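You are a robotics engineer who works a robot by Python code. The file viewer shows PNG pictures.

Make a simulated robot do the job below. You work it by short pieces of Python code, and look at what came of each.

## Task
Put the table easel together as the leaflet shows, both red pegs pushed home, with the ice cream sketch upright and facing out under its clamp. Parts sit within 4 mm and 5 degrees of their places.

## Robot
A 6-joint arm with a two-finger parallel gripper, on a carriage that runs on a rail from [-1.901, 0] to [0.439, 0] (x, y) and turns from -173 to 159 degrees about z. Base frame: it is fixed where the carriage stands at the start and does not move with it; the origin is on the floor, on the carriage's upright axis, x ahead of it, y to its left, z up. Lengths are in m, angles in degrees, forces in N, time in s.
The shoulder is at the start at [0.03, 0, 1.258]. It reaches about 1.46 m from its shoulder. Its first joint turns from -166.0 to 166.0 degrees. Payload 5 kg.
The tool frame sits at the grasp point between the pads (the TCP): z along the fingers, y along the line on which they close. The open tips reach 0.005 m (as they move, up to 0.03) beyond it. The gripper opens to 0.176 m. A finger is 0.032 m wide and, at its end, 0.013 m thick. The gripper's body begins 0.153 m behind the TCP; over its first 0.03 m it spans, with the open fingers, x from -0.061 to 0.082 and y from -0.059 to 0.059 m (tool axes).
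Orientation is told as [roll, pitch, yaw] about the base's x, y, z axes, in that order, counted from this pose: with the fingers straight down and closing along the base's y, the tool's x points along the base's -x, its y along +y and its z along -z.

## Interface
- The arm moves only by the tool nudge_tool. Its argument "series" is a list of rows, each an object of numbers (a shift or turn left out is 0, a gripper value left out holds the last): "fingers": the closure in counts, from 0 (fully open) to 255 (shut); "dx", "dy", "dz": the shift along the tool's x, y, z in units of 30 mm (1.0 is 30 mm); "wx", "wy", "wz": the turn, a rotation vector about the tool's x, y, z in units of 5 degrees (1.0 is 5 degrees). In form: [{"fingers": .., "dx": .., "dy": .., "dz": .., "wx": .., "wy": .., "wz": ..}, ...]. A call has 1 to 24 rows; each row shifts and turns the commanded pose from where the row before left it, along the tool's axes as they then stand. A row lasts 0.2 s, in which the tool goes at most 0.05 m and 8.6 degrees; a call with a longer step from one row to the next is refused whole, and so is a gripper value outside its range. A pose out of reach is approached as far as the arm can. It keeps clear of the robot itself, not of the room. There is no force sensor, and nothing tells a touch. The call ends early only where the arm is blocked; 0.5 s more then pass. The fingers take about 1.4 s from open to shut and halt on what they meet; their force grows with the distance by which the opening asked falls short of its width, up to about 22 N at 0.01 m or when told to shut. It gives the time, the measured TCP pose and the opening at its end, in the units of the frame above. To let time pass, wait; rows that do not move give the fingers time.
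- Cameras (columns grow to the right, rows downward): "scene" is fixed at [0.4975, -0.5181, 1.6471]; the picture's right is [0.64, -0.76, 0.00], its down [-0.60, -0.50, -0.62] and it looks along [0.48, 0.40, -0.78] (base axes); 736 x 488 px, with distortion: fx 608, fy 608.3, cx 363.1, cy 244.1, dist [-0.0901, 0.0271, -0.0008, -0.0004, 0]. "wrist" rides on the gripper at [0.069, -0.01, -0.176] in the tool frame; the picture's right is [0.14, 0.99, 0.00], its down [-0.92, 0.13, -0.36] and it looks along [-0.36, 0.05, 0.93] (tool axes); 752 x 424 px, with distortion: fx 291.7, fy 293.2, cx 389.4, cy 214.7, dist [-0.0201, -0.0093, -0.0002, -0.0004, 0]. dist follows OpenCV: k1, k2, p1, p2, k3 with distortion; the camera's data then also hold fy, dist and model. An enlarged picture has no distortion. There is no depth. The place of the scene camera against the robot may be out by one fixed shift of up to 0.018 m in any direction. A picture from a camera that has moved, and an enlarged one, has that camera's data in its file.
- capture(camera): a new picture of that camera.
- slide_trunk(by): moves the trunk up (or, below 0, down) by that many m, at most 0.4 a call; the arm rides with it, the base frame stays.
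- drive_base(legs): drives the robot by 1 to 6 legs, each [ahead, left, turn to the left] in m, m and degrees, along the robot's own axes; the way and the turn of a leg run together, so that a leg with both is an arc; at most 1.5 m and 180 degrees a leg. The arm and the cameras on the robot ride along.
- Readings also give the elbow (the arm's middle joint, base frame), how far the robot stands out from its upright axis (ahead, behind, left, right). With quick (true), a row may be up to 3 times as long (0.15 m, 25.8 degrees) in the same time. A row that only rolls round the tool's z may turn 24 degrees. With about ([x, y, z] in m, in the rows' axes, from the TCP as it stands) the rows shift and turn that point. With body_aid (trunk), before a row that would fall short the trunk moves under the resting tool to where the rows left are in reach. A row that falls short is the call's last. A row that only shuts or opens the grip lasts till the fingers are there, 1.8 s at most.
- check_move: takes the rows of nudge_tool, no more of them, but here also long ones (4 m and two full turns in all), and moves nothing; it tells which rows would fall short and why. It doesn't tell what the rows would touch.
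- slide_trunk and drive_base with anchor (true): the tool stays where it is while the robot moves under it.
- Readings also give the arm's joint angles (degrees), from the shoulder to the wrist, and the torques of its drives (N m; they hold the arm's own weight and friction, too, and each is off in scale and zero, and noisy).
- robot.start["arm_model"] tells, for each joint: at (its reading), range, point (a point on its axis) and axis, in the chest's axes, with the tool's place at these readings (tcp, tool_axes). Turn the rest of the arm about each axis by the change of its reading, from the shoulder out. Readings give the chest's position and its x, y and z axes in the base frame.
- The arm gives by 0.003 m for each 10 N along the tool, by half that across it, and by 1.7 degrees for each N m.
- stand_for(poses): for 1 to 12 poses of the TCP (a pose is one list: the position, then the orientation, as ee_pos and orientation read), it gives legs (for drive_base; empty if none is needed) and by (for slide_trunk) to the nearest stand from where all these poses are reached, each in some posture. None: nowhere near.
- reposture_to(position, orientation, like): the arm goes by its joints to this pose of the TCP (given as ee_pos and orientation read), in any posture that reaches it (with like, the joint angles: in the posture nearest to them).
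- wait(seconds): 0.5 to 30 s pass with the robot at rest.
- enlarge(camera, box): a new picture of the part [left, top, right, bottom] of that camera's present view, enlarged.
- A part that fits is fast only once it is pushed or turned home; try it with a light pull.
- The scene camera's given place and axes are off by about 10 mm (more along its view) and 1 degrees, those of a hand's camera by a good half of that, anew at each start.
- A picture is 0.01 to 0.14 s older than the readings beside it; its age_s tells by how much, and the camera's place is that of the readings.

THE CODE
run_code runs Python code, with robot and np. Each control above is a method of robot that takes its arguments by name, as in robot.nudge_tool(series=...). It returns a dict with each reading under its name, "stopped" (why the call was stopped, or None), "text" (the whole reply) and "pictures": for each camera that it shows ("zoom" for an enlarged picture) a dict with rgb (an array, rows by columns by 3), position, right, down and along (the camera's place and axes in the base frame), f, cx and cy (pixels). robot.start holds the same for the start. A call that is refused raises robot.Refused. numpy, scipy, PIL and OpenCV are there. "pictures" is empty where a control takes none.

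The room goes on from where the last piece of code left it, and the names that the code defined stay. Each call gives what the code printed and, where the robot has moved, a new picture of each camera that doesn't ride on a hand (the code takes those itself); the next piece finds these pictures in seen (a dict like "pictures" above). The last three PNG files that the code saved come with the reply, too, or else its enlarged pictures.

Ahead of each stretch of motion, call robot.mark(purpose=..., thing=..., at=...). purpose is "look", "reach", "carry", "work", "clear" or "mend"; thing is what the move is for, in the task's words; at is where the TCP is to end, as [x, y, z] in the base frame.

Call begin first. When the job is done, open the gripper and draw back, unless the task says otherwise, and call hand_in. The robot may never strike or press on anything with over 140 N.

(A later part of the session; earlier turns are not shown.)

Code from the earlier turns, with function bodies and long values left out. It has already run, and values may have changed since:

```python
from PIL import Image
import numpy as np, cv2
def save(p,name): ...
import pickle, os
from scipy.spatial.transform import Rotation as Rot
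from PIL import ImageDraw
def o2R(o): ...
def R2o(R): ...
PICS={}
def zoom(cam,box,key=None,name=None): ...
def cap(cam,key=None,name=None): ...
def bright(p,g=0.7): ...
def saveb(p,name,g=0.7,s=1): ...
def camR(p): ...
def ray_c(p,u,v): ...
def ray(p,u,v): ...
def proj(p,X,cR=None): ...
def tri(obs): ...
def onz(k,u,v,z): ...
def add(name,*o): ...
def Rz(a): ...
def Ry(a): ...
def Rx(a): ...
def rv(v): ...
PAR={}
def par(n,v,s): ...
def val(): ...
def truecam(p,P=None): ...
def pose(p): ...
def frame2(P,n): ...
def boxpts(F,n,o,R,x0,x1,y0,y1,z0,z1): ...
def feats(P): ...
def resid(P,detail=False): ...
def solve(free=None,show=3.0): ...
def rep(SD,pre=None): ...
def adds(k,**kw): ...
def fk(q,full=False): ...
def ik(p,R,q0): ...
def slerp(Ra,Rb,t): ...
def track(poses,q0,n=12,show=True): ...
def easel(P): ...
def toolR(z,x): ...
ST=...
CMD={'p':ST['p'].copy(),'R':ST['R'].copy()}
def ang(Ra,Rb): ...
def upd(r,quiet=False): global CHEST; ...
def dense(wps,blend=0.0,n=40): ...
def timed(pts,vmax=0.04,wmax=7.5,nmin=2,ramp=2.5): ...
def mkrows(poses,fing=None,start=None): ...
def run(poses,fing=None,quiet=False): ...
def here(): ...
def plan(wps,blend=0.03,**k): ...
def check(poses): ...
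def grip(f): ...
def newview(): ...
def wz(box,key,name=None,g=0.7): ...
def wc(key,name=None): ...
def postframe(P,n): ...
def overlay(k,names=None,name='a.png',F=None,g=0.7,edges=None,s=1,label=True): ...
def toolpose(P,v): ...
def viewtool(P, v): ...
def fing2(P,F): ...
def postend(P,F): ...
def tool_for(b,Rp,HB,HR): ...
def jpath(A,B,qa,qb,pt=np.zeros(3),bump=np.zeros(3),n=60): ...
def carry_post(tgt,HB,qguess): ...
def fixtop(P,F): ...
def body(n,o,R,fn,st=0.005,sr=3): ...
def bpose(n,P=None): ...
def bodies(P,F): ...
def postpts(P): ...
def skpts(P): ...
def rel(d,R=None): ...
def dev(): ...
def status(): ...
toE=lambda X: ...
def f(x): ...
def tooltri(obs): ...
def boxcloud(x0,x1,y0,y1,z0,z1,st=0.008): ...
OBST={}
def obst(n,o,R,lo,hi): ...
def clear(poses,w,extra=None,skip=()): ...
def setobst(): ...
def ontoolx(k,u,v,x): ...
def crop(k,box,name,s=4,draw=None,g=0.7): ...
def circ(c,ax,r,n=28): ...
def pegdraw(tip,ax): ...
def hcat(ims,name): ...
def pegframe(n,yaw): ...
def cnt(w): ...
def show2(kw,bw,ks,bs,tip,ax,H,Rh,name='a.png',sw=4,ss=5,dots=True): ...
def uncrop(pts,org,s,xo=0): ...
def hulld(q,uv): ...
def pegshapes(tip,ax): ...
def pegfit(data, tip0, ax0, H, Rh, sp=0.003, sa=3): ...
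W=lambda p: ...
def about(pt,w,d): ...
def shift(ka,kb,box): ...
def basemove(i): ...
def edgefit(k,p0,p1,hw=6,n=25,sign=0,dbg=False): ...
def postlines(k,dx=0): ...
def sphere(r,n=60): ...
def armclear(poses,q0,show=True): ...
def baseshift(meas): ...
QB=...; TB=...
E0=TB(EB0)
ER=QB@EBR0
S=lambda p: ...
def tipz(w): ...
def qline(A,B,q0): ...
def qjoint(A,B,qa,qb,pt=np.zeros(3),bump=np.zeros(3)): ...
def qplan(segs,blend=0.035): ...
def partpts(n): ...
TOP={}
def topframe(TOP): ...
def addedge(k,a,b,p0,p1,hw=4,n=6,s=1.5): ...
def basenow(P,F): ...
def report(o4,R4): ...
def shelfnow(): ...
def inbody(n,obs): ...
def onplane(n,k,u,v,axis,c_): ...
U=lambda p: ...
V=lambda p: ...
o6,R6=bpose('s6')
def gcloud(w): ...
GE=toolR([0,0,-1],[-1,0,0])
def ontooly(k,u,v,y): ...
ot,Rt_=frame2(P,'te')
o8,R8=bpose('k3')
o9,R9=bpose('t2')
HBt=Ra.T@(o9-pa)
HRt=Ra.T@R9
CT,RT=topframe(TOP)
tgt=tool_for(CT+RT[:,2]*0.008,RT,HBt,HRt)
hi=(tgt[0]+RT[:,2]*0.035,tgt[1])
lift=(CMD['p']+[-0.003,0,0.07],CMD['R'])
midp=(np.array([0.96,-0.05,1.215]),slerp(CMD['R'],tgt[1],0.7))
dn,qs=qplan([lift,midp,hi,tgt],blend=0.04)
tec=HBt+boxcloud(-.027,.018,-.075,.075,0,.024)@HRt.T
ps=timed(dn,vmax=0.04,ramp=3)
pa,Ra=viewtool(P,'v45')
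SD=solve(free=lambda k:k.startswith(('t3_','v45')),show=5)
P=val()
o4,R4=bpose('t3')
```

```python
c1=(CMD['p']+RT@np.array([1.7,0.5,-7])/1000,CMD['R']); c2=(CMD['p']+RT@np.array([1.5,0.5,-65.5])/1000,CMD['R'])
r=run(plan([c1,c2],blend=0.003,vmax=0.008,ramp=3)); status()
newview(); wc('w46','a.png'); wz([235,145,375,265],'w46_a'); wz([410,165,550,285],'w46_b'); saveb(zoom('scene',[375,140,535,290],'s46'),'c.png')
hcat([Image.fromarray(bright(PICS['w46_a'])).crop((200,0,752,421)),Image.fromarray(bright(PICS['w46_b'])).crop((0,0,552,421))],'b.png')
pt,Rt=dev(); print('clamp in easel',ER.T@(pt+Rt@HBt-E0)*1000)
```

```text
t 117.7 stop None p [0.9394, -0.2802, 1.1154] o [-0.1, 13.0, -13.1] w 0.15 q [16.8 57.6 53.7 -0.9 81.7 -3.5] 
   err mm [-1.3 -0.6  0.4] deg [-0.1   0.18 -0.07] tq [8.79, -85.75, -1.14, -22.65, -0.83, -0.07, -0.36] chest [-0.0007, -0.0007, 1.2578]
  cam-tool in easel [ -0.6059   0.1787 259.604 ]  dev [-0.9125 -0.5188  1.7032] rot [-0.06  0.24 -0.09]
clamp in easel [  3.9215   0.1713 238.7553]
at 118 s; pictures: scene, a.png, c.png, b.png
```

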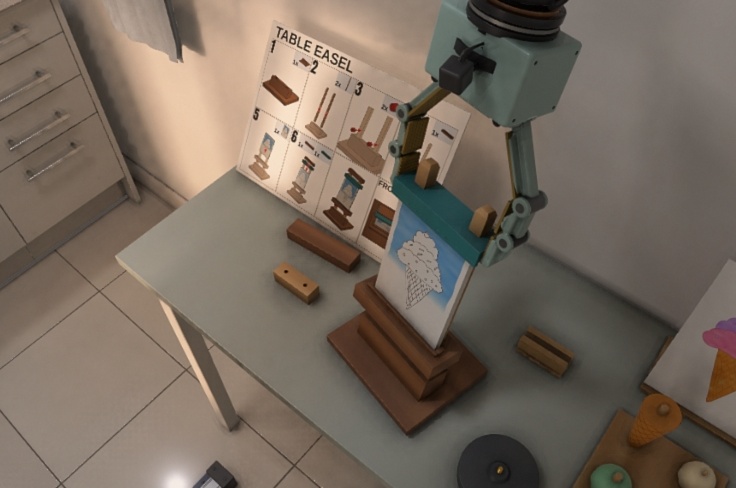

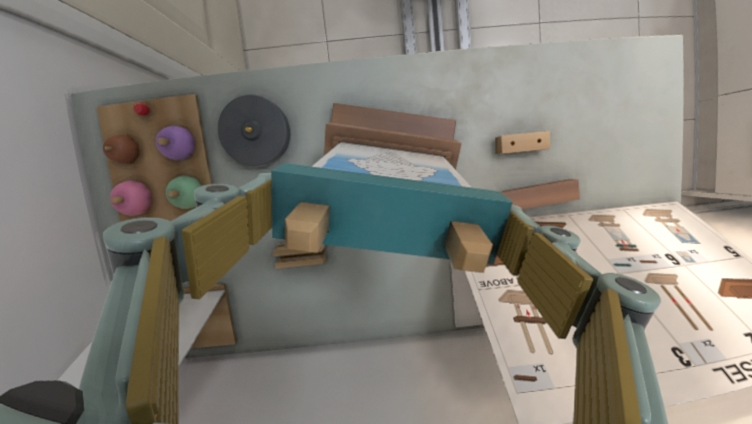

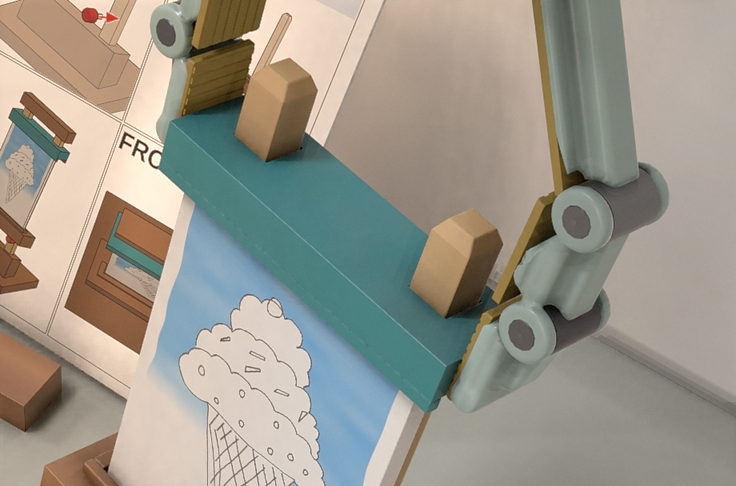

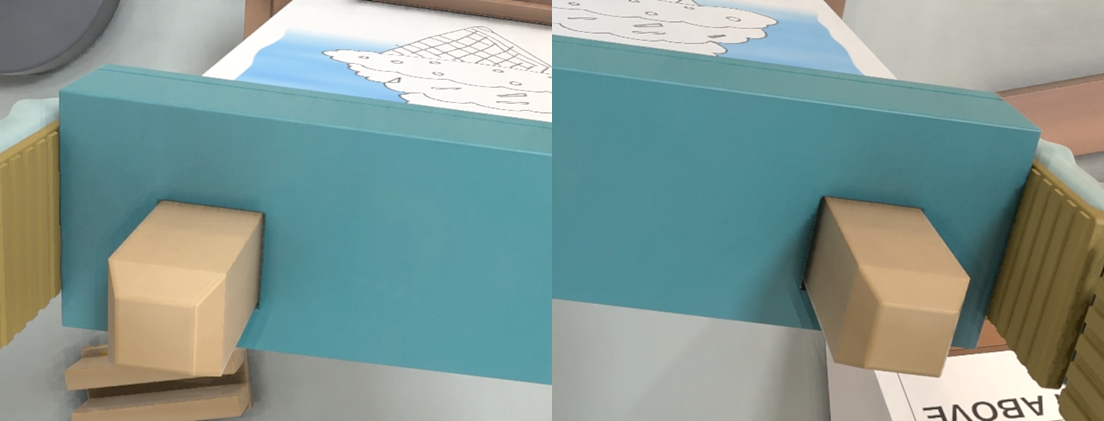

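```python
P=val(); ob,Rb_=frame2(P,'tb'); Rg=Rb_@GE; g=ob+[0.0008,-0.0005,0.006+0.0145]; pre=(g+[0,0,0.045],Rg)
obst('clamp',E0+ER@[0.0035,0,0.2385],RT,[-.027,-.075,0],[.018,.075,.024])
up=(CMD['p']+RT[:,2]*0.085,CMD['R']); v1=(np.array([0.955,-0.05,1.2]),slerp(CMD['R'],Rg,0.6)); v2=(np.array([0.965,-0.015,1.05]),Rg)
dn,qs=qplan([up,v1,v2,pre],blend=0.04); ps=timed(dn,vmax=0.04,ramp=3); check(ps)
clear(dn[:25],0.165); clear(dn[25::2],0.165); clear([(g,Rg)],0.153,skip=('table',)); armclear(dn[::3],ST['q'])
```

```text
19 rows: every row is in reach
{'postR': (1, 1, (-10, -60, -31)), 'postL': (4, 0, (9, 60, -31)), 'sketch': (16, 0, (5, -82, 9)), 'clamp': (7, 0, (-16, -82, 9))}
{'table': (57, 69, (-16, 82, 9)), 'tb': (36, 69, (16, 82, 9)), 'postR': (36, 0, (-16, -82, 9)), 'leaflet': (38, 69, (-16, -98, 9)), 'postL': (36, 17, (-11, -98, 9))}
{'tb': (6, 0, (16, 76, 2)), 'ba': (59, 0, (19, -106, -28)), 'leaflet': (15, 0, (-16, -92, 12))}
 arm {} q min [ 1. 47. 46. -1. 42. -6.] max [17. 62. 76.  0. 90. -1.] end [ 1. 62. 75.  0. 42. -6.]
at 118 s; pictures: scene
```

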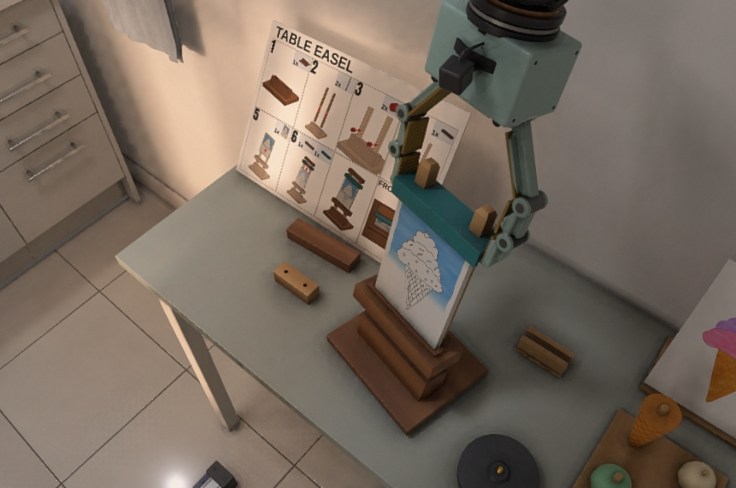

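```python
robot.mark(purpose='clear',thing='clamp',at=[float(x) for x in up[0]])
r=grip(cnt(0.165))
robot.mark(purpose='reach',thing='top bar',at=[float(x) for x in g])
r=run(ps,fing=[cnt(0.165)]*9+[cnt(0.153)]*(len(ps)-9))
newview(); wc('w47','a.png'); wz([245,130,405,230],'w47_a'); wz([410,150,570,260],'w47_b'); saveb(zoom('scene',[375,140,535,290],'s47'),'c.png'); zoom('scene',[395,150,517,231],'s47_d')
F=feats(val()); ks=['tb'+k for k in ('A','B','C','D','A0','D0')]
overlay('w47_a',ks,'t1.png',F,label=False); overlay('w47_b',ks,'t2.png',F,label=False); hcat([Image.open('t1.png'),Image.open('t2.png')],'b.png'); os.remove('t1.png'); os.remove('t2.png')
print('clamp settled',shift('s46','s47',[190,170,400,330]),'tops',shift('s37_d','s47_d',[175,40,262,110]),shift('s37_d','s47_d',[500,315,610,400]))
```

```text
t 118.3 stop None p [0.9396, -0.2798, 1.1141] o [-0.1, 13.0, -13.1] w 0.1651 q [16.8 57.6 53.8 -0.9 81.6 -3.5] 
   err mm [-1.1 -0.2 -0.9] deg [-0.1   0.18 -0.07] tq [8.5, -85.45, -3.56, -21.34, -0.77, 0.55, -0.19] chest [-0.0006, -0.0007, 1.2578]
t 122.6 stop None p [0.9741, -0.026, 0.8671] o [0.1, 0.2, 4.1] w 0.1533 q [ 1.6 62.6 75.1  0.1 42.5 -5.6] 
   err mm [-2.2 -1.   0.6] deg [0.09 0.21 0.05] tq [7.66, -83.55, -2.96, -18.41, -1.01, -0.01, -0.32] chest [-0.0008, -0.0007, 1.2578]
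clamp settled (array([-2.38,  1.38]), 0.991) tops (array([2.09, 1.08]), 0.984) (array([2.21, 1.62]), 0.994)
at 123 s; pictures: scene, a.png, c.png, b.png
```

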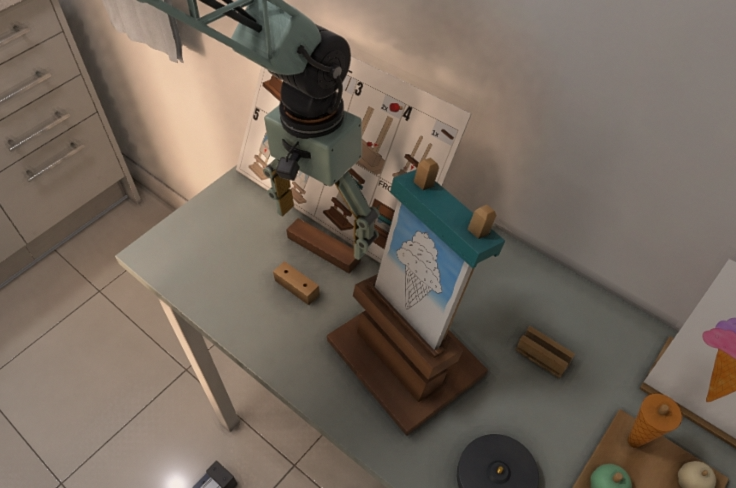

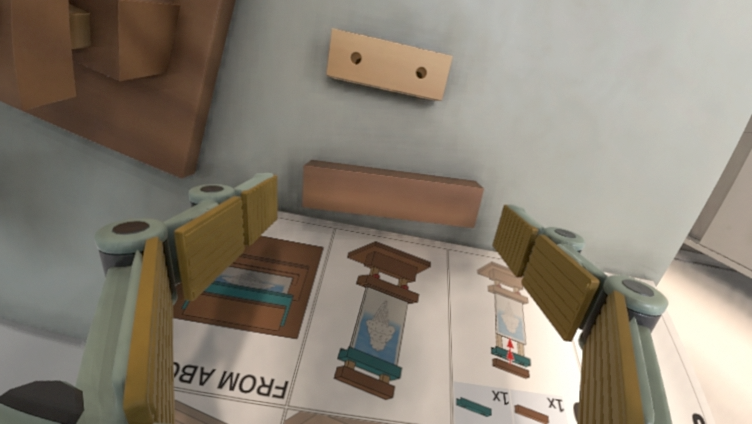

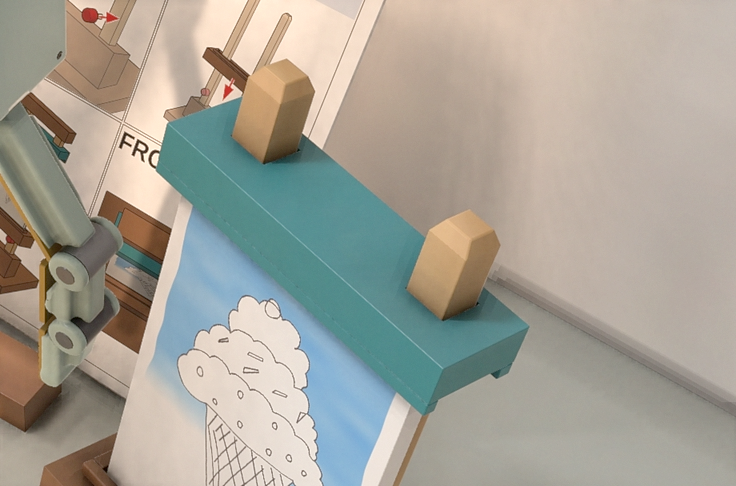

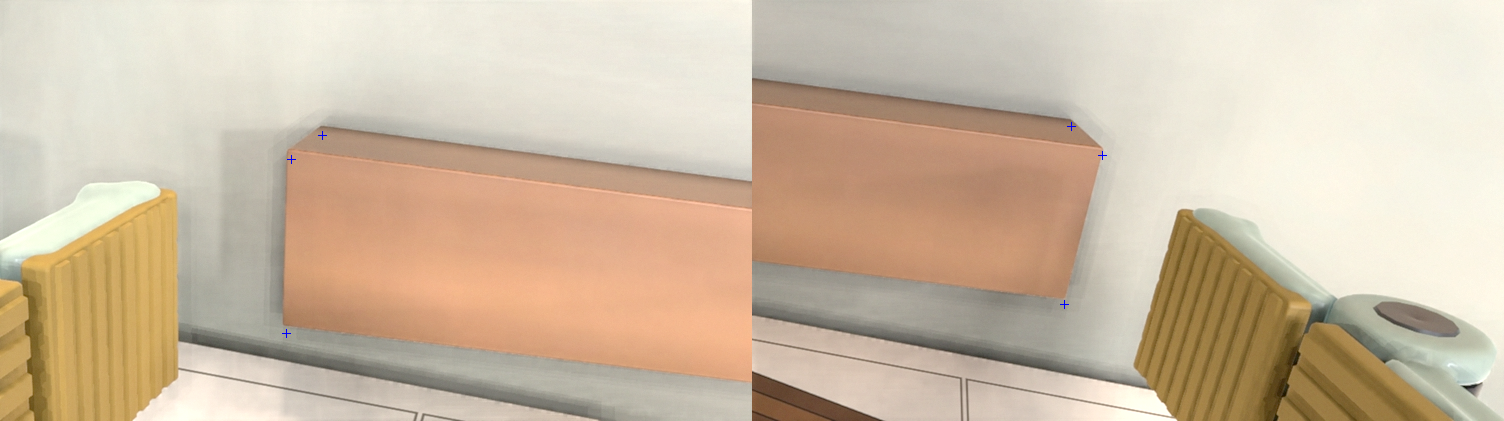

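```python
adds('w47_a',tbD=(288,150),tbD0=(321,126),tbC=(283,325)); adds('w47_b',tbA=(351,148),tbA0=(320,119),tbB=(313,297))
SD=solve(free=lambda k:k.startswith(('v47','tbx','tby','tba')),show=7); rep(SD)
P=val(); ob,Rb_=frame2(P,'tb'); pa,Ra=viewtool(P,'v47'); off=pa-CMD['p']; print(off*1000)
Rg=Rb_@GE; g=ob+[0,0,0.006+0.0145]
robot.mark(purpose='reach',thing='top bar',at=[float(x) for x in g])
ps=plan([(g-off*0.6,Rg)],vmax=0.016)
r=run(ps)
newview(); wz([245,145,385,265],'w48_a'); wz([400,165,540,285],'w48_b')
F=feats(val()); overlay('w48_a',ks,'a.png',F,label=False); overlay('w48_b',ks,'b.png',F,label=False)
pa,Ra=viewtool(val(),'v48'); print('bar in tool',Ra.T@(ob-pa)*1000)
```

```text
rms 0.6 1112
tbx=975.37±0.08; tby=-24.58±0.07; tba=4.05±0.06; v47_tx=1.14±0.23; v47_rx=0.03±0.05; v47_ty=0.36±0.24; v47_ry=-0.10±0.05; v47_tz=-0.29±0.25; v47_rz=0.01±0.05
[-0.2762 -1.5194  0.5336]
t 124.0 stop None p [0.975, -0.0246, 0.8213] o [0.0, 0.2, 4.1] w 0.1533 q [ 1.5 65.6 74.5  0.  40.2 -5.5] 
   err mm [-0.5 -0.9  0.1] deg [-0.01  0.2   0.05] tq [7.76, -86.46, -2.43, -18.16, -0.75, -0.13, -0.58] chest [-0.0005, -0.0007, 1.2578]
bar in tool [-1.014  -0.2548 21.5108]
at 124 s; pictures: scene, a.png, b.png
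```

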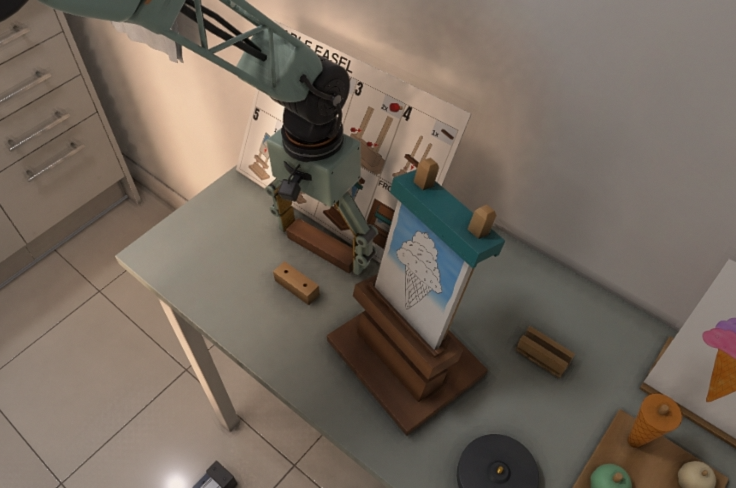

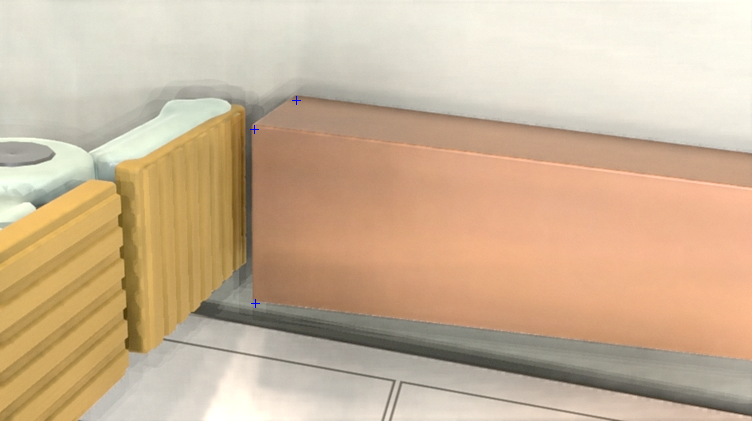

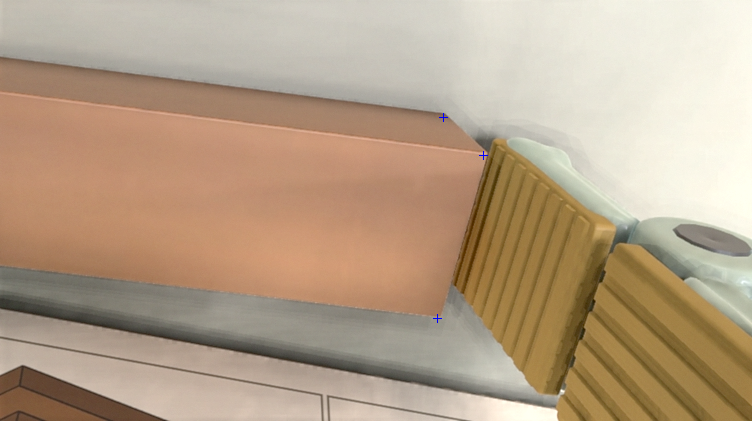

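```python
r=run([here()]*4,fing=[cnt(0.144),cnt(0.135),cnt(0.120),cnt(0.110)])
newview(); wz([245,145,385,265],'w49_a'); wz([400,165,540,285],'w49_b'); print('bar shift',shift('w48_a','w49_a',[275,85,400,150]),shift('w48_b','w49_b',[350,95,470,160]))
P=val(); pa,Ra=viewtool(P,'v49'); HBb=Ra.T@(ob-pa); HRb=Ra.T@Rb_; print(HBb,Rot.from_matrix(HRb@GE).as_rotvec(degrees=True)); HBb[1]=0
for n,m,bx in(('rL','qL',[175,40,262,110]),('rR','qR',[500,315,610,400])):
    b,Rp=bpose(n); X=b+Rp[:,2]*P['pl']; s_=shift('s37_d','s47_d',bx)[0]
    J=np.array([proj(PICS['s37_d'],X+ER[:,i]*0.001)[0]-proj(PICS['s37_d'],X)[0] for i in range(2)]).T; dd=np.linalg.solve(J,s_); TOP[m]=X+ER[:,:2]@dd/1000; print(m,ER.T@(TOP[m]-E0)*1000)
CT,RT=topframe(TOP)
tgt=tool_for(CT+RT[:,2]*0.007,RT,HBb,HRb); hi=(tgt[0]+RT[:,2]*0.035,tgt[1]); lift=(CMD['p']+[-0.005,0,0.08],CMD['R'])
midp=(np.array([0.96,-0.055,1.22]),slerp(CMD['R'],tgt[1],0.7))
dn,qs=qplan([lift,midp,hi,tgt],blend=0.04); tbc=HBb+boxcloud(-.017,.017,-.07,.07,0,.023)@HRb.T; OBST.pop('tb')
clear(dn[10:-8:2],0.14,tbc); armclear(dn[::3],ST['q']); ps=timed(dn,vmax=0.04,ramp=3); check(ps)
```

```text
t 125.8 stop None p [0.9749, -0.0246, 0.8217] o [0.1, 0.2, 4.1] w 0.1398 q [ 1.5 65.5 74.6  0.1 40.1 -5.6] 
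   err mm [-0.6 -0.9  0.5] deg [0.09 0.21 0.05] tq [9.08, -84.09, -3.34, -19.29, -0.71, 0.1, -0.57] chest [-0.0006, -0.0007, 1.2578]
bar shift (array([0.71, 0.06]), 0.975) (array([3.39, 0.82]), 0.965)
[-0.0012 -0.0003  0.0219] [ 0.016  -0.1237 -0.099 ]
qL [  3.8991  47.6873 294.6122]
qR [  4.5132 -48.2126 294.5631]
{'table': (38, 0, (16, 70, 22)), 'ho': (58, 0, (16, 21, 22)), 'postR': (34, 73, (-10, -62, 22)), 'leaflet': (32, 0, (-18, -70, 22)), 'postL': (34, 73, (-10, 29, 22))}
 arm {} q min [ 1. 50. 41. -1. 40. -5.] max [17. 66. 76.  1. 93.  3.] end [17. 58. 45. -1. 90. -4.]
20 rows: every row is in reach
at 126 s; pictures: scene, 399_zoom.png, 400_zoom.png
```

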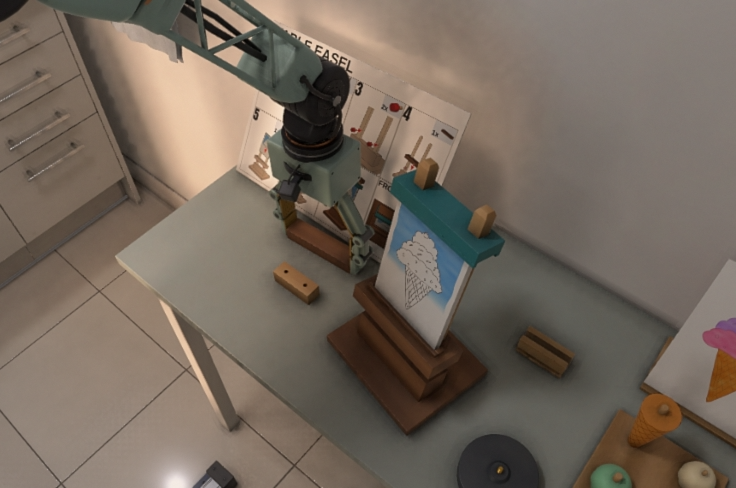

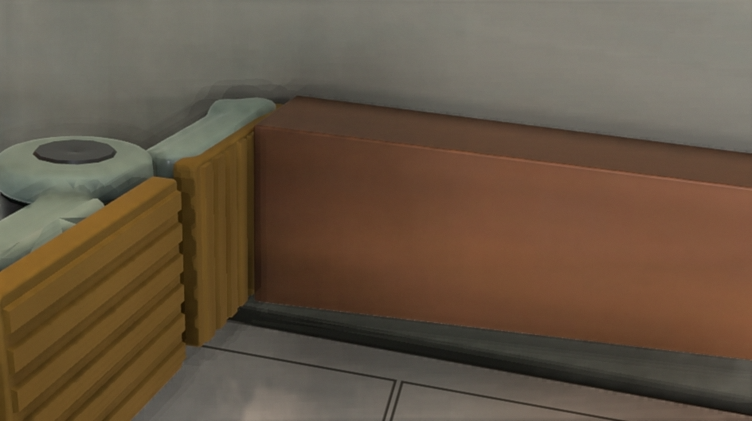

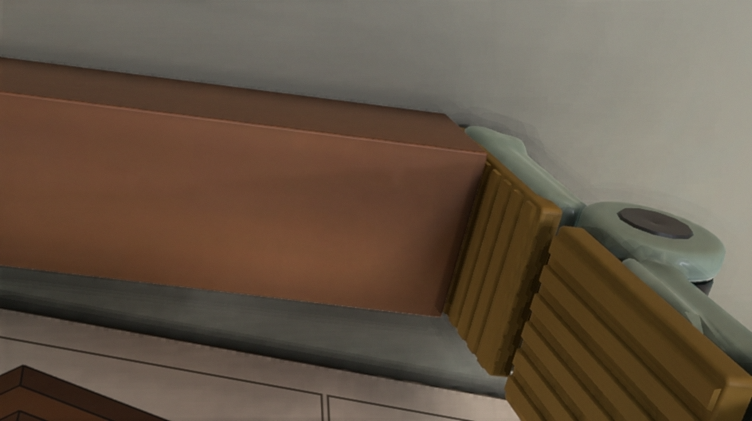

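```python
robot.mark(purpose='carry',thing='top bar',at=[float(x) for x in tgt[0]-RT[:,2]*0.022])
r=run(ps,fing=255)
newview(); wc('w50','a.png'); wz([245,145,385,265],'w50_a'); wz([400,165,540,285],'w50_b'); saveb(zoom('scene',[385,110,545,260],'s50'),'c.png')
hcat([Image.fromarray(bright(PICS['w50_a'])).crop((200,0,752,421)),Image.fromarray(bright(PICS['w50_b'])).crop((0,0,552,421))],'b.png')
```

```text
t 130.3 stop None p [0.9547, -0.2836, 1.1771] o [0.0, 12.9, -12.8] w 0.1398 q [16.8 57.8 45.5 -0.8 89.5 -3.8] 
   err mm [-2.   0.8 -1.4] deg [-0.11  0.07  0.33] tq [8.08, -86.36, -4.57, -22.48, -0.86, 0.56, -0.56] chest [-0.0006, -0.0007, 1.2578]
at 130 s; pictures: scene, a.png, c.png, b.png
```

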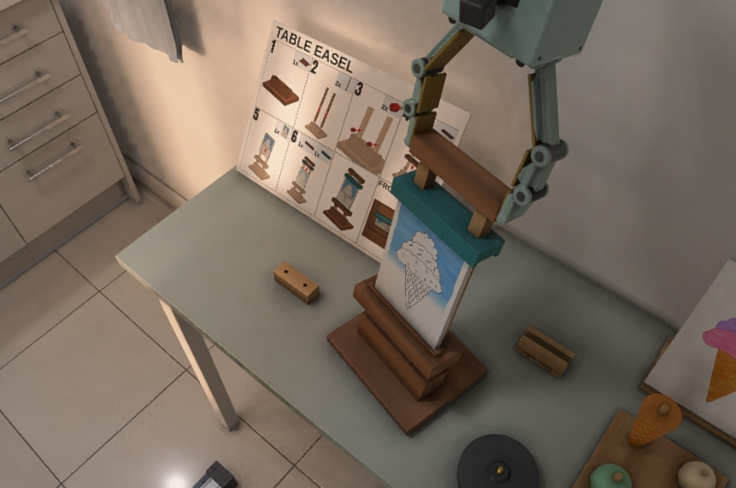

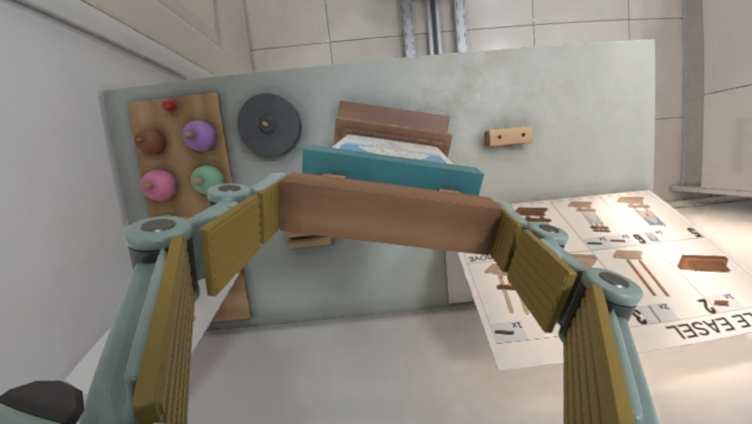

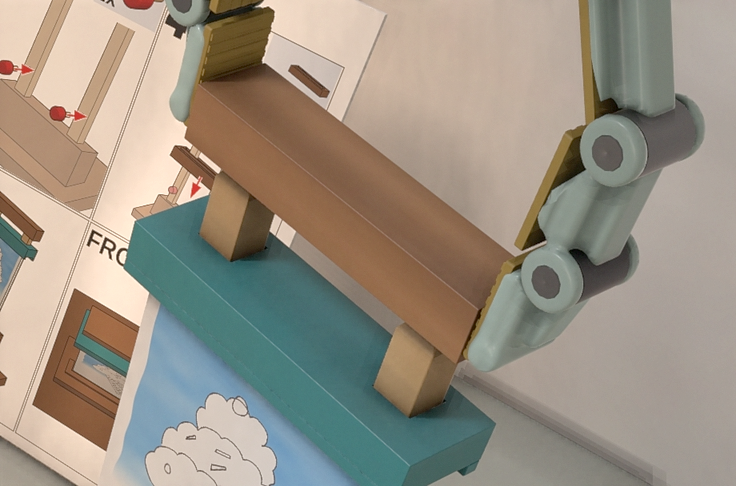

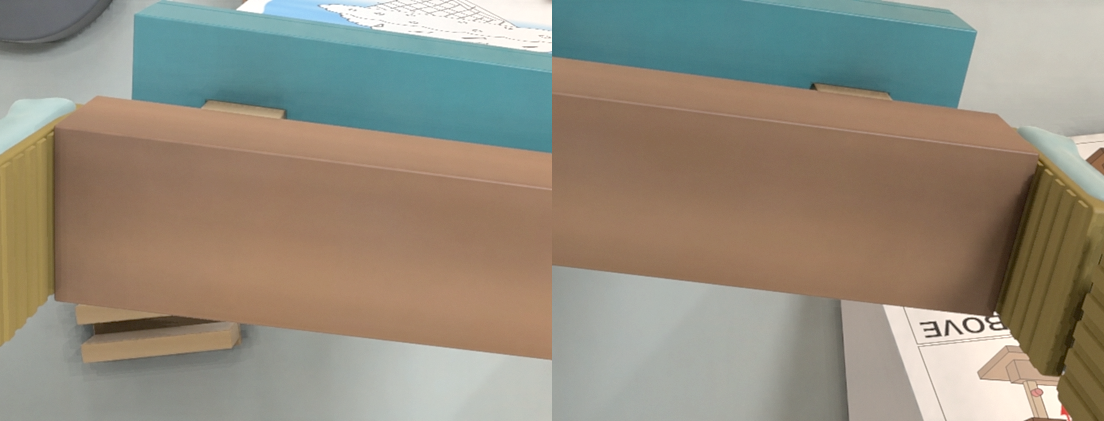

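```python
P=val(); pa,Ra=viewtool(P,'v50'); body('b2',pa+Ra@HBb,Ra@HRb,partpts('tb'),0.003,0.5)
body('t4',E0+ER@[0.0035,0,0.2385],RT,partpts('te'),0.001,1.5)
adds('w50_a',b2D=(255,125),b2D0=(297,96),b2C=(255,300),t4D=(335,14),t4RD=(406,99),t4RA=(486,109))
adds('w50_b',b2A=(486,153),b2A0=(446,113),b2B=(440,315),t4A=(425,30),t4A0=(396,8),t4LD=(263,83),t4LA=(339,93))
adds('s50',b2A=(199,82),b2A0=(186,137),b2B=(265,62),b2D=(478,311),b2D0=(456,364),t4A=(134,221),t4A0=(122,271),t4D=(408,465),t4C=(495,423),t4RA=(374,384),t4RD=(410,418),t4LA=(199,234),t4LD=(231,262))
adds('s47',t4A=(168,122),t4A0=(156,169),t4D=(442,369),t4D0=(424,415),t4C=(529,326),t4C0=(507,373))
SD=solve(free=lambda k:k.startswith(('b2_','t4_','v50')),show=5); rep(SD)
P=val(); o4,R4=bpose('b2'); report(o4,R4)
o,R=bpose('t4'); print('clamp',ER.T@(o-E0)*1000,Rot.from_matrix(ER.T@R).as_rotvec(degrees=True))
```

```text
rms 0.61 1176
v50_tx=0.09±0.28; v50_rx=-0.12±0.05; v50_ty=-1.35±0.25; v50_ry=-0.01±0.05; v50_tz=-0.66±0.30; v50_rz=-0.02±0.05; b2_tx=-0.37±0.30; b2_rx=0.28±0.19; b2_ty=-1.93±0.22; b2_ry=0.02±0.33; b2_tz=0.01±0.28; b2_rz=0.07±0.11; t4_tx=-0.42±0.33; t4_rx=-0.21±0.17; t4_ty=-0.68±0.23; t4_ry=0.39±0.40; t4_tz=-0.43±0.31; t4_rz=-0.35±0.12
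qL hole minus top [-1.5865 -1.1646  7.641 ]
qR hole minus top [-1.4259 -1.2991  7.3   ]
rot [ 0.18   -0.0267  0.0958]
clamp [  3.0752  -0.6818 238.0733] [-0.1674  1.1512  0.0169]
at 130 s; pictures: none, as the robot has not moved
```

```python
c1=about(o4,RT@[-0.15,0,-0.1],RT@np.array([1.5,1.2,-5])/1000); c2=(c1[0]-RT[:,2]*0.0185,c1[1])
r=run(plan([c1,c2],blend=0.003,vmax=0.005,ramp=3)); status()
newview(); wz([245,145,385,265],'w51_a'); wz([400,165,540,285],'w51_b'); saveb(zoom('scene',[385,110,545,260],'s51'),'a.png')
print('in hand',shift('w50_a','w51_a',[255,250,420,330]),shift('w50_b','w51_b',[330,280,470,335]))
sh_=shift('s50','s51',[440,290,500,375]); Xr=feats(val())['b2D']; print('bar moved px',sh_,'per mm down',proj(PICS['s50'],Xr-RT[:,2]*0.001)[0]-proj(PICS['s50'],Xr)[0])
pt,Rt=dev(); print('bar in easel',ER.T@(pt+Rt@HBb-E0)*1000)
```

```text
t 132.1 stop None p [0.9522, -0.282, 1.1565] o [0.1, 12.9, -12.9] w 0.1398 q [16.8 57.8 48.  -0.7 87.  -3.7] 
   err mm [-1.2  0.3  1.2] deg [0.15 0.01 0.28] tq [8.23, -83.34, -3.37, -20.77, -0.77, 0.52, -0.5] chest [-0.0006, -0.0006, 1.2578]
  cam-tool in easel [  3.8705   1.3933 302.2574]  dev [-0.7821  0.4068  2.2983] rot [ 0.12 -0.13  0.21]
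in hand (array([27.03, 10.1 ]), 0.893) (array([0.56, 0.09]), 0.893)
bar moved px (array([-15.95,  30.07]), 0.901) per mm down [-0.9807  2.3415]
bar in easel [  4.7462   1.4125 280.3671]
at 132 s; pictures: scene, a.png
```

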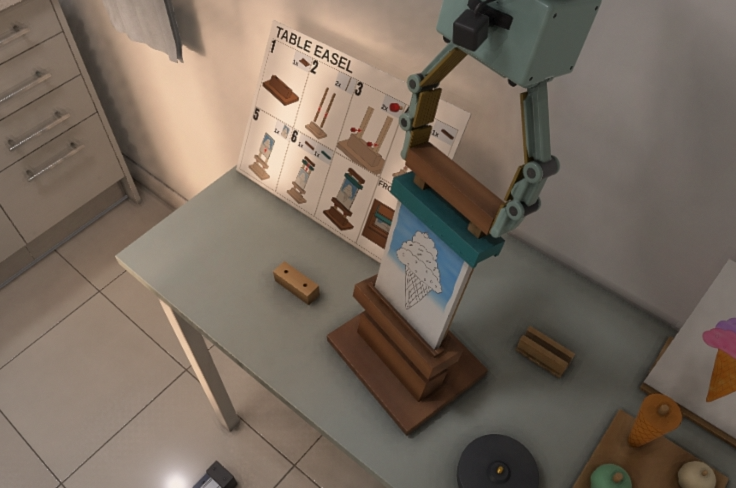

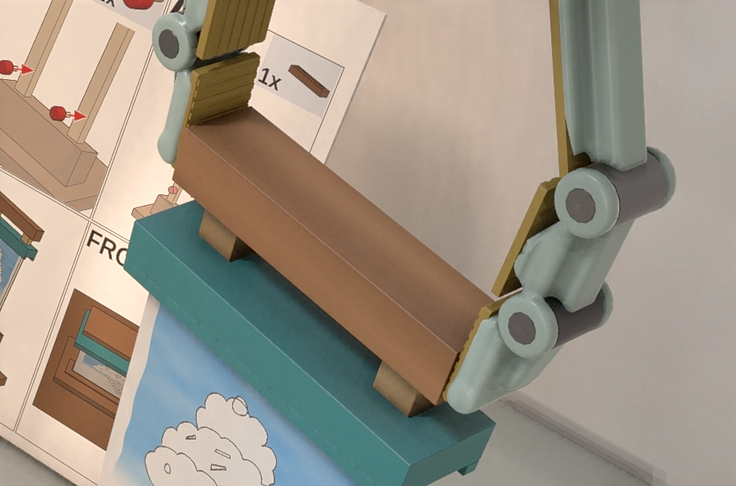

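```python
robot.mark(purpose='work',thing='top bar',at=[float(x) for x in CMD['p']-RT[:,2]*0.001])
r=run(plan([rel([0,-0.4,-3.5],RT)],blend=0,vmax=0.003)); status()
newview(); wz([245,145,385,265],'w52_a'); wz([400,165,540,285],'w52_b'); saveb(zoom('scene',[385,110,545,260],'s52'),'a.png')
pt,Rt=dev(); print('bar in easel',ER.T@(pt+Rt@HBb-E0)*1000)
print('bar moved px',shift('s51','s52',[165,120,200,190]),shift('s51','s52',[405,340,445,410]),'finger',shift('s51','s52',[500,300,560,355]))
hcat([Image.fromarray(bright(PICS['w52_a'])).crop((200,0,752,421)),Image.fromarray(bright(PICS['w52_b'])).crop((0,0,552,421))],'b.png')
```

```text
t 133.2 stop None p [0.9523, -0.2822, 1.1564] o [0.1, 12.7, -12.9] w 0.1398 q [16.8 57.8 48.  -0.7 86.9 -3.7] 
   err mm [-0.2  0.3  4.6] deg [ 0.11 -0.18  0.28] tq [10.27, -76.19, -2.92, -17.26, -0.88, 0.41, -0.23] chest [-0.0008, -0.0006, 1.2579]
  cam-tool in easel [  4.0015   1.2859 302.1079]  dev [-0.6069  0.6965  5.6488] rot [ 0.12 -0.18  0.21]
bar in easel [  4.8973   1.3069 280.2184]
bar moved px (array([0.23, 0.08]), 0.998) (array([0.32, 0.23]), 0.996) finger (array([0.24, 0.36]), 0.996)
at 133 s; pictures: scene, a.png, b.png
```

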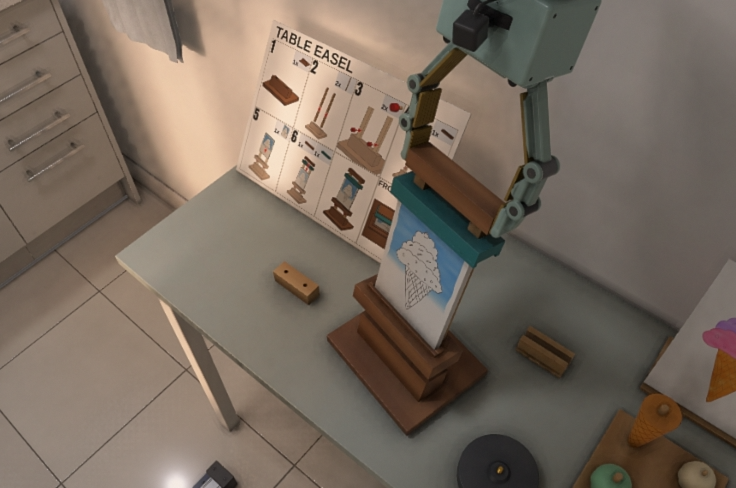

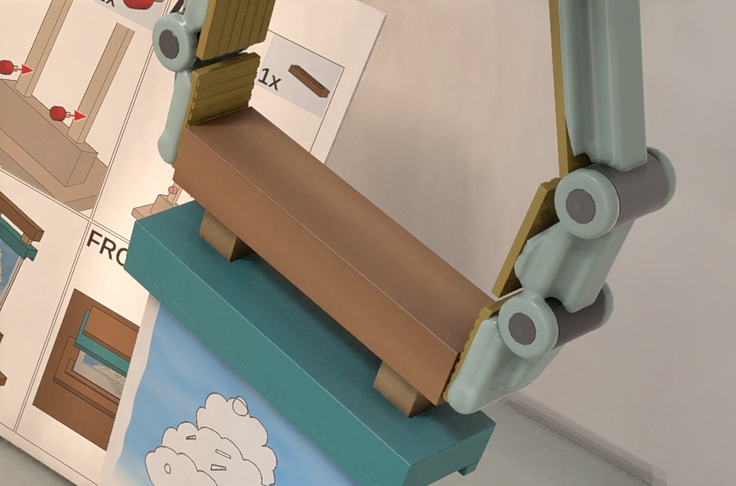

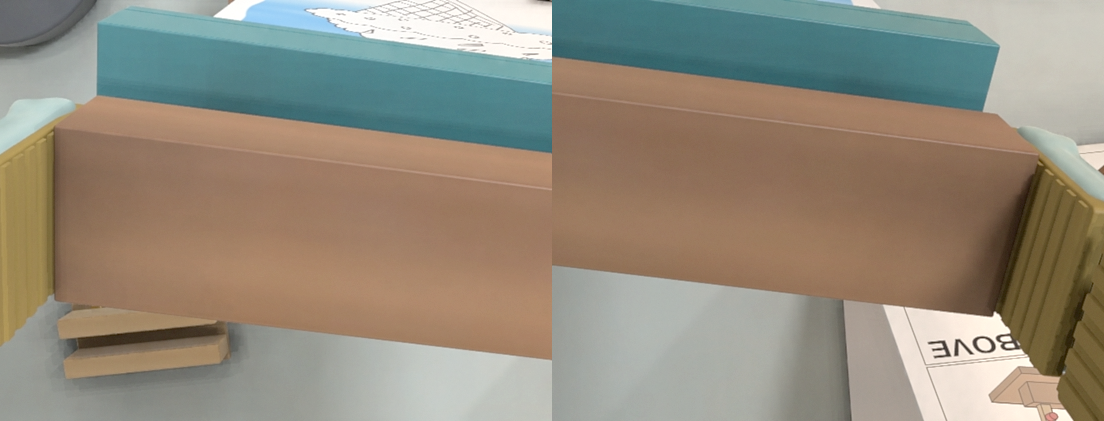

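```python
def line(k,p0,p1,hw=3):
    # centre of a thin dark outline
    from scipy.ndimage import map_coordinates
    img=cv2.GaussianBlur(np.asarray(PICS[k]['rgb']).astype('float32').mean(2),(0,0),0.6)
    p0=np.array(p0,float);p1=np.array(p1,float);t=(p1-p0)/np.linalg.norm(p1-p0);nn=np.array([-t[1],t[0]]);s=np.arange(-hw,hw+.01,0.1);out=[]
    for a in np.linspace(0.12,0.88,15):
        c=p0+(p1-p0)*a; pr=np.mean([map_coordinates(img,(c+t*dt+np.outer(s,nn)).T[::-1],order=3) for dt in(-2,0,2)],0); out.append(c+nn*s[pr.argmin()])
    out=np.array(out); c=out.mean(0); d=np.linalg.svd(out-c)[2][0]; n=np.array([-d[1],d[0]]); return np.r_[n,-n@c]
def quad(k,pts):
    L=[line(k,pts[i],pts[(i+1)%4]) for i in range(4)]; X=[np.cross(L[i-1],L[i]) for i in range(4)]; return np.array([x[:2]/x[2] for x in X])
P=val()
pl=quad('s_above',[(148,82),(406,233),(317,452),(71,298)]); tb=quad('s_above',[(181,114),(362,220),(345,265),(166,160)]); print(pl,tb)
w,l=P['baw']*500,P['bal']*500
Hm=cv2.getPerspectiveTransform(pl.astype('float32'),np.float32([(w,l),(w,-l),(-w,-l),(-w,l)]))
T=cv2.perspectiveTransform(tb[None].astype('float32'),Hm)[0]; print('plate',2*w,2*l,'bar top face in plate frame',T,'centre',T.mean(0))
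im=crop('s_above',[60,70,420,460],None,3); d=ImageDraw.Draw(im)
for q in(pl,tb):
    for u,v in (q-[60,70]+.5)*3-.5: d.ellipse([u-3,v-3,u+3,v+3],outline=(0,0,255))
im.save('a.png')
ob_,Rb0=frame2(P,'ba'); ob_=TB(ob_); Rb0=QB@Rb0
print('socket axis at the bar top',Rb0.T@(E0+ER[:,2]*0.3033-ob_)*1000)
body('b3',E0+ER@[0.0045,0,0.2802],RT,partpts('tb'),0.002,0.5); PAR['b3_tz'][2]=0.0005
adds('s52',b3A=(184,128),b3A0=(172,178),b3B=(249,106),b3D=(457,353),b3D0=(436,406))
adds('w52_a',b3D=(255,125),b3D0=(297,96),b3C=(255,300)); adds('w52_b',b3A=(486,153),b3A0=(446,113),b3B=(440,315))
SD=solve(free=lambda k:k.startswith(('b3_','v52')),show=5); o,R=bpose('b3'); print('actual bar top',Rb0.T@(o+R[:,2]*P['tbh']-ob_)*1000,'in easel',ER.T@(o-E0)*1000)
```

```text
[[148.9865  82.1797]
 [404.0993 233.4563]
 [315.4258 451.8796]
 [ 70.9758 297.4736]] [[181.9451 112.4011]
 [361.9632 219.4399]
 [343.0934 266.2088]
 [165.0725 158.857 ]]
plate 158.46127761210033 198.2853503474017 bar top face in plate frame [[ 72.979   70.1212]
 [ 72.972  -70.0651]
 [ 39.6425 -69.9433]
 [ 39.6692  69.961 ]] centre [56.3157  0.0185]
socket axis at the bar top [ 56.745    0.     358.5134]
rms 0.61 1198
actual bar top [ 61.0538   0.6748 357.8306] in easel [  4.058    0.741  280.6437]
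at 133 s; pictures: a.png
```

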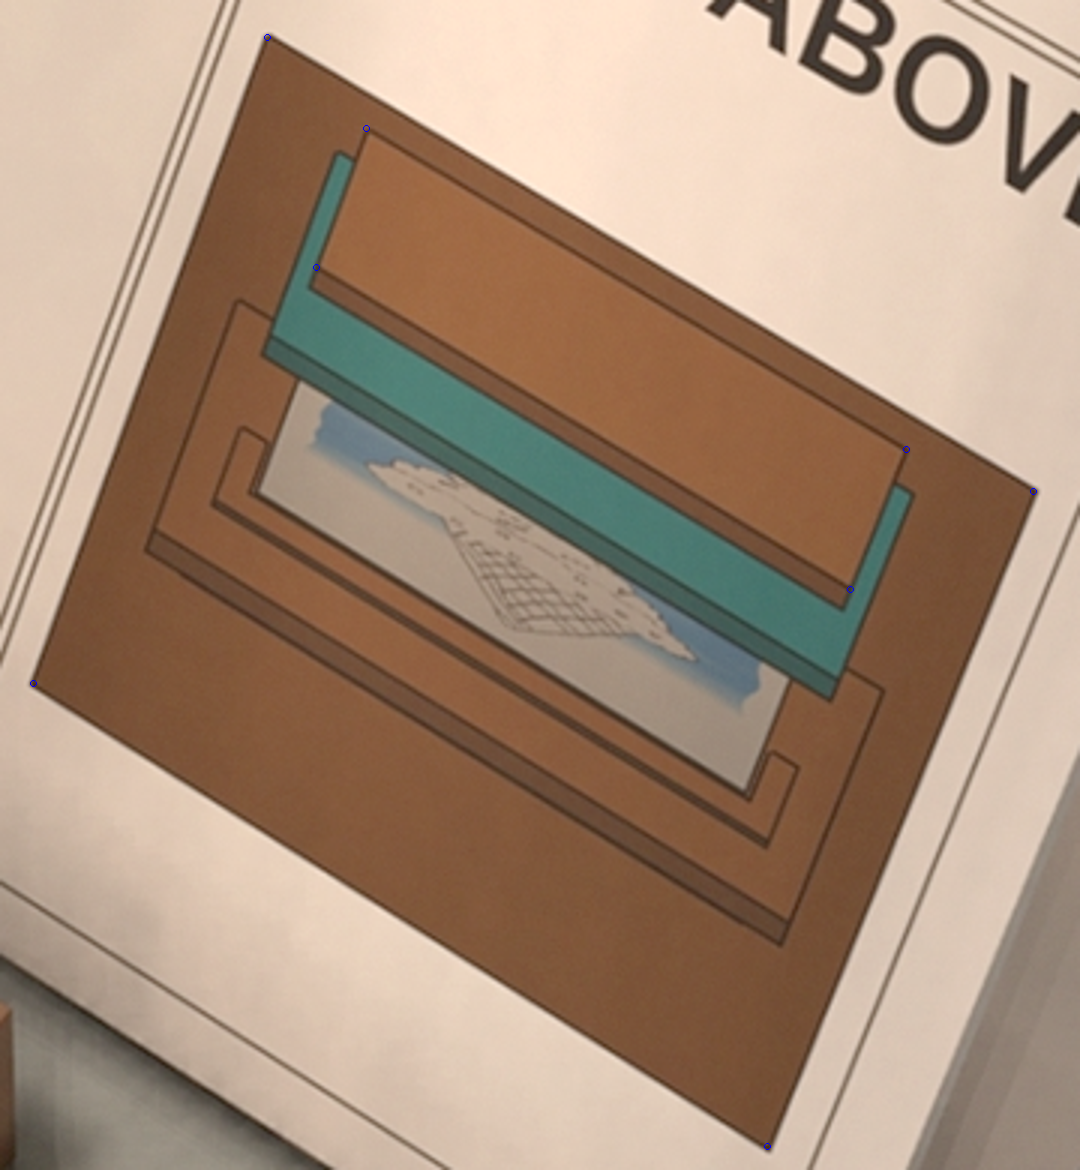

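```python
robot.mark(purpose='work',thing='top bar',at=[float(x) for x in CMD['p']+ER@[-0.004,0,0.004]])
r=run(plan([rel([0,0,4.0],RT),rel([-9.0,-0.5,4.0],RT)],blend=0.002,vmax=0.003)); status()
zoom('scene',[385,110,545,260],'s53'); zoom('scene',[370,340,492,421],'s53_b')
Xr=feats(val())['b3D']; J=np.array([proj(PICS['s52'],Xr+ER[:,i]*0.001)[0]-proj(PICS['s52'],Xr)[0] for i in range(3)]).T; print(J)
def barmove(k):
    for nm,bx in(('bar L',[168,120,215,190]),('bar R',[405,345,445,410]),('clamp R',[385,440,500,486])):
        s_=shift('s52',k,bx); print(nm,s_,'mm x,y',np.linalg.solve(J[:,:2],s_[0]).round(1))
barmove('s53'); print('base',shift('s35_b','s53_b',[660,150,725,225]),shift('s35_b','s53_b',[270,335,330,395])); saveb(PICS['s53'],'a.png')
```

```text
t 134.7 stop None p [0.9442, -0.2818, 1.1584] o [0.1, 12.6, -12.9] w 0.1398 q [16.9 56.6 50.4 -0.7 85.6 -3.8] 
   err mm [-0.5 -0.6  0.7] deg [ 0.08 -0.28  0.28] tq [8.25, -82.12, -2.25, -19.95, -0.95, 1.05, -0.48] chest [-0.0006, -0.0007, 1.2578]
  cam-tool in easel [ -4.4312   0.1974 303.5169]  dev [-0.0972  0.169   2.9383] rot [ 0.22 -0.19  0.31]
[[ 2.021  -2.137   0.9059]
 [-0.9422 -1.7954 -2.2303]]
bar L (array([-13.13,   7.43]), 0.985) mm x,y [-7.  -0.5]
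bar R (array([-12.48,  10.02]), 0.987) mm x,y [-7.8 -1.5]
Traceback (most recent call last):
  File "code111", line 9, in <module>
    barmove('s53'); print('base',shift('s35_b','s53_b',[660,150,725,225]),shift('s35_b','s53_b',[270,335,330,395])); saveb(PICS['s53'],'a.png')
    ~~~~~~~^^^^^^^
  File "code111", line 8, in barmove
    s_=shift('s52',k,bx); print(nm,s_,'mm x,y',np.linalg.solve(J[:,:2],s_[0]).round(1))
  File "code51", line 9, in shift
    return np.array([x+sub(*m[y,x-1:x+2])-x0,y+sub(*m[y-1:y+2,x])-y0]).round(2),round(float(m.max()),3)
                                               ~~~^^^^^^^^^^^^^^^
TypeError: shift.<locals>.<lambda>() missing 1 required positional argument: 'c'
at 135 s; pictures: scene, 425_zoom.png, 426_zoom.png
```

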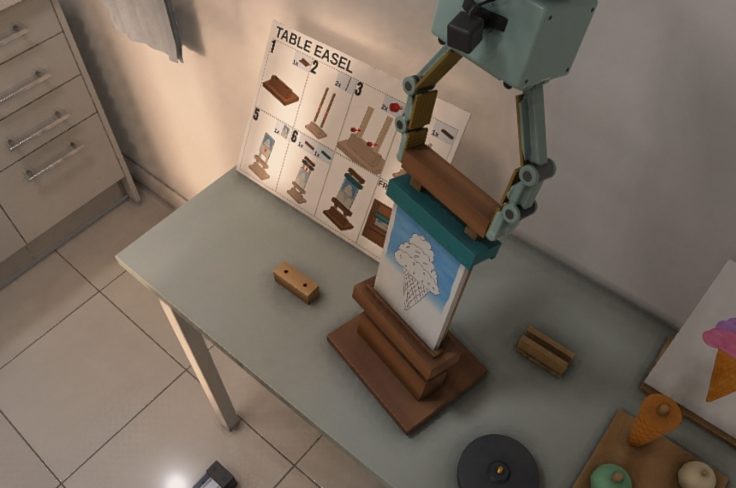

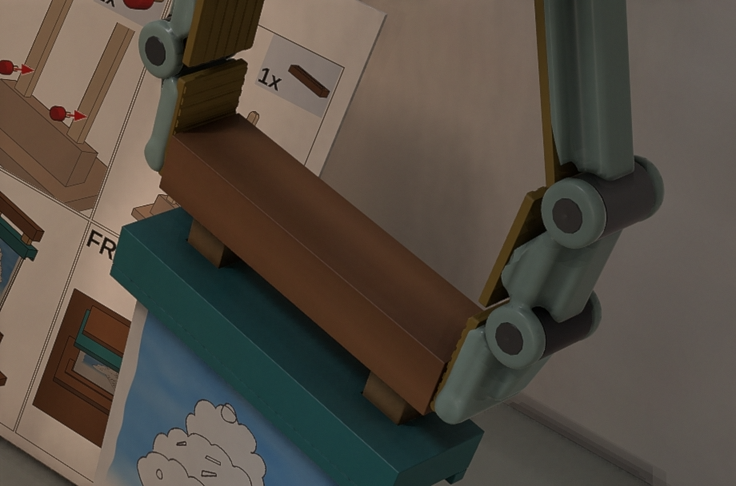

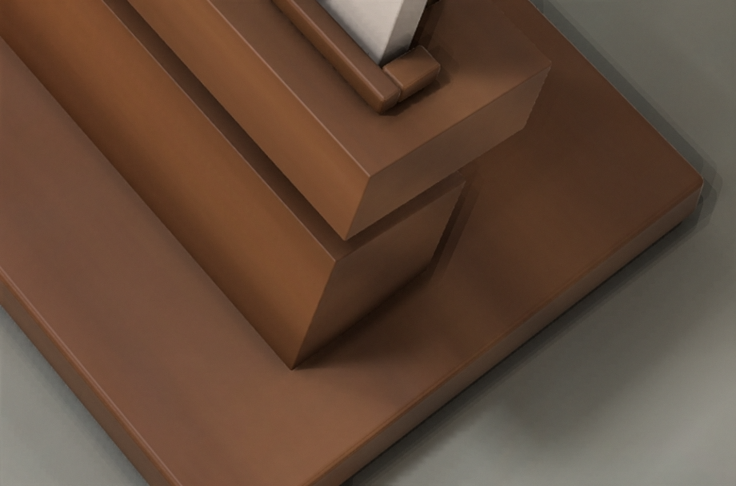

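```python
print('base',shift('s35_b','s53_b',[660,150,725,225]),shift('s35_b','s53_b',[270,335,330,395]))
def barmove(k):
    for nm,bx in(('bar L',[172,128,215,190]),('bar R',[405,345,445,410]),('clamp L',[118,200,190,280])):
        s_=shift('s52',k,bx); print(nm,s_,'mm x,y',np.linalg.solve(J[:,:2],s_[0]).round(1))
r=run(plan([rel([4.5,0,-1.2],RT)],blend=0,vmax=0.002)); status(); zoom('scene',[385,110,545,260],'s54'); barmove('s54')
robot.mark(purpose='clear',thing='top bar',at=[float(x) for x in CMD['p']+RT[:,2]*0.08])
r=grip(cnt(0.176)); zoom('scene',[385,110,545,260],'s55'); barmove('s55'); saveb(PICS['s55'],'a.png')
```

```text
base (array([  4.06, -11.22]), 0.955) (array([ 0.71, -0.88]), 0.987)
t 135.9 stop None p [0.9488, -0.2826, 1.1586] o [0.1, 12.7, -12.8] w 0.1398 q [16.9 57.1 49.4 -0.7 86.2 -3.8] 
   err mm [ 0.1 -0.5  3. ] deg [ 0.11 -0.18  0.38] tq [8.6, -79.87, -2.18, -19.52, -0.95, 0.85, -0.34] chest [-0.0007, -0.0006, 1.2578]
  cam-tool in easel [ -1.2309   0.8975 303.3584]  dev [-1.3804  0.8392  4.0399] rot [ 0.24 -0.15  0.28]
bar L (array([-6.49,  6.35]), 0.957) mm x,y [-4.5 -1.2]
bar R (array([-5.52,  7.58]), 0.99) mm x,y [-4.6 -1.8]
clamp L (array([-7.34,  3.95]), 0.919) mm x,y [-3.8 -0.2]
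t 137.1 stop None p [0.9479, -0.2822, 1.1544] o [0.0, 13.0, -13.0] w 0.1761 q [16.8 57.2 49.6 -0.8 86.1 -3.6] 
   err mm [-0.8 -0.1 -1.2] deg [0.08 0.13 0.2 ] tq [6.97, -84.74, -2.91, -24.11, -0.84, 0.62, -0.38] chest [-0.0005, -0.0007, 1.2578]
bar L (array([-44.19,  93.98]), 0.719) mm x,y [-49.7 -26.3]
bar R (array([1.17, 2.38]), 0.986) mm x,y [-0.5 -1. ]
clamp L (array([0.5 , 0.31]), 0.992) mm x,y [ 0.  -0.2]
at 137 s; pictures: scene, a.png
```

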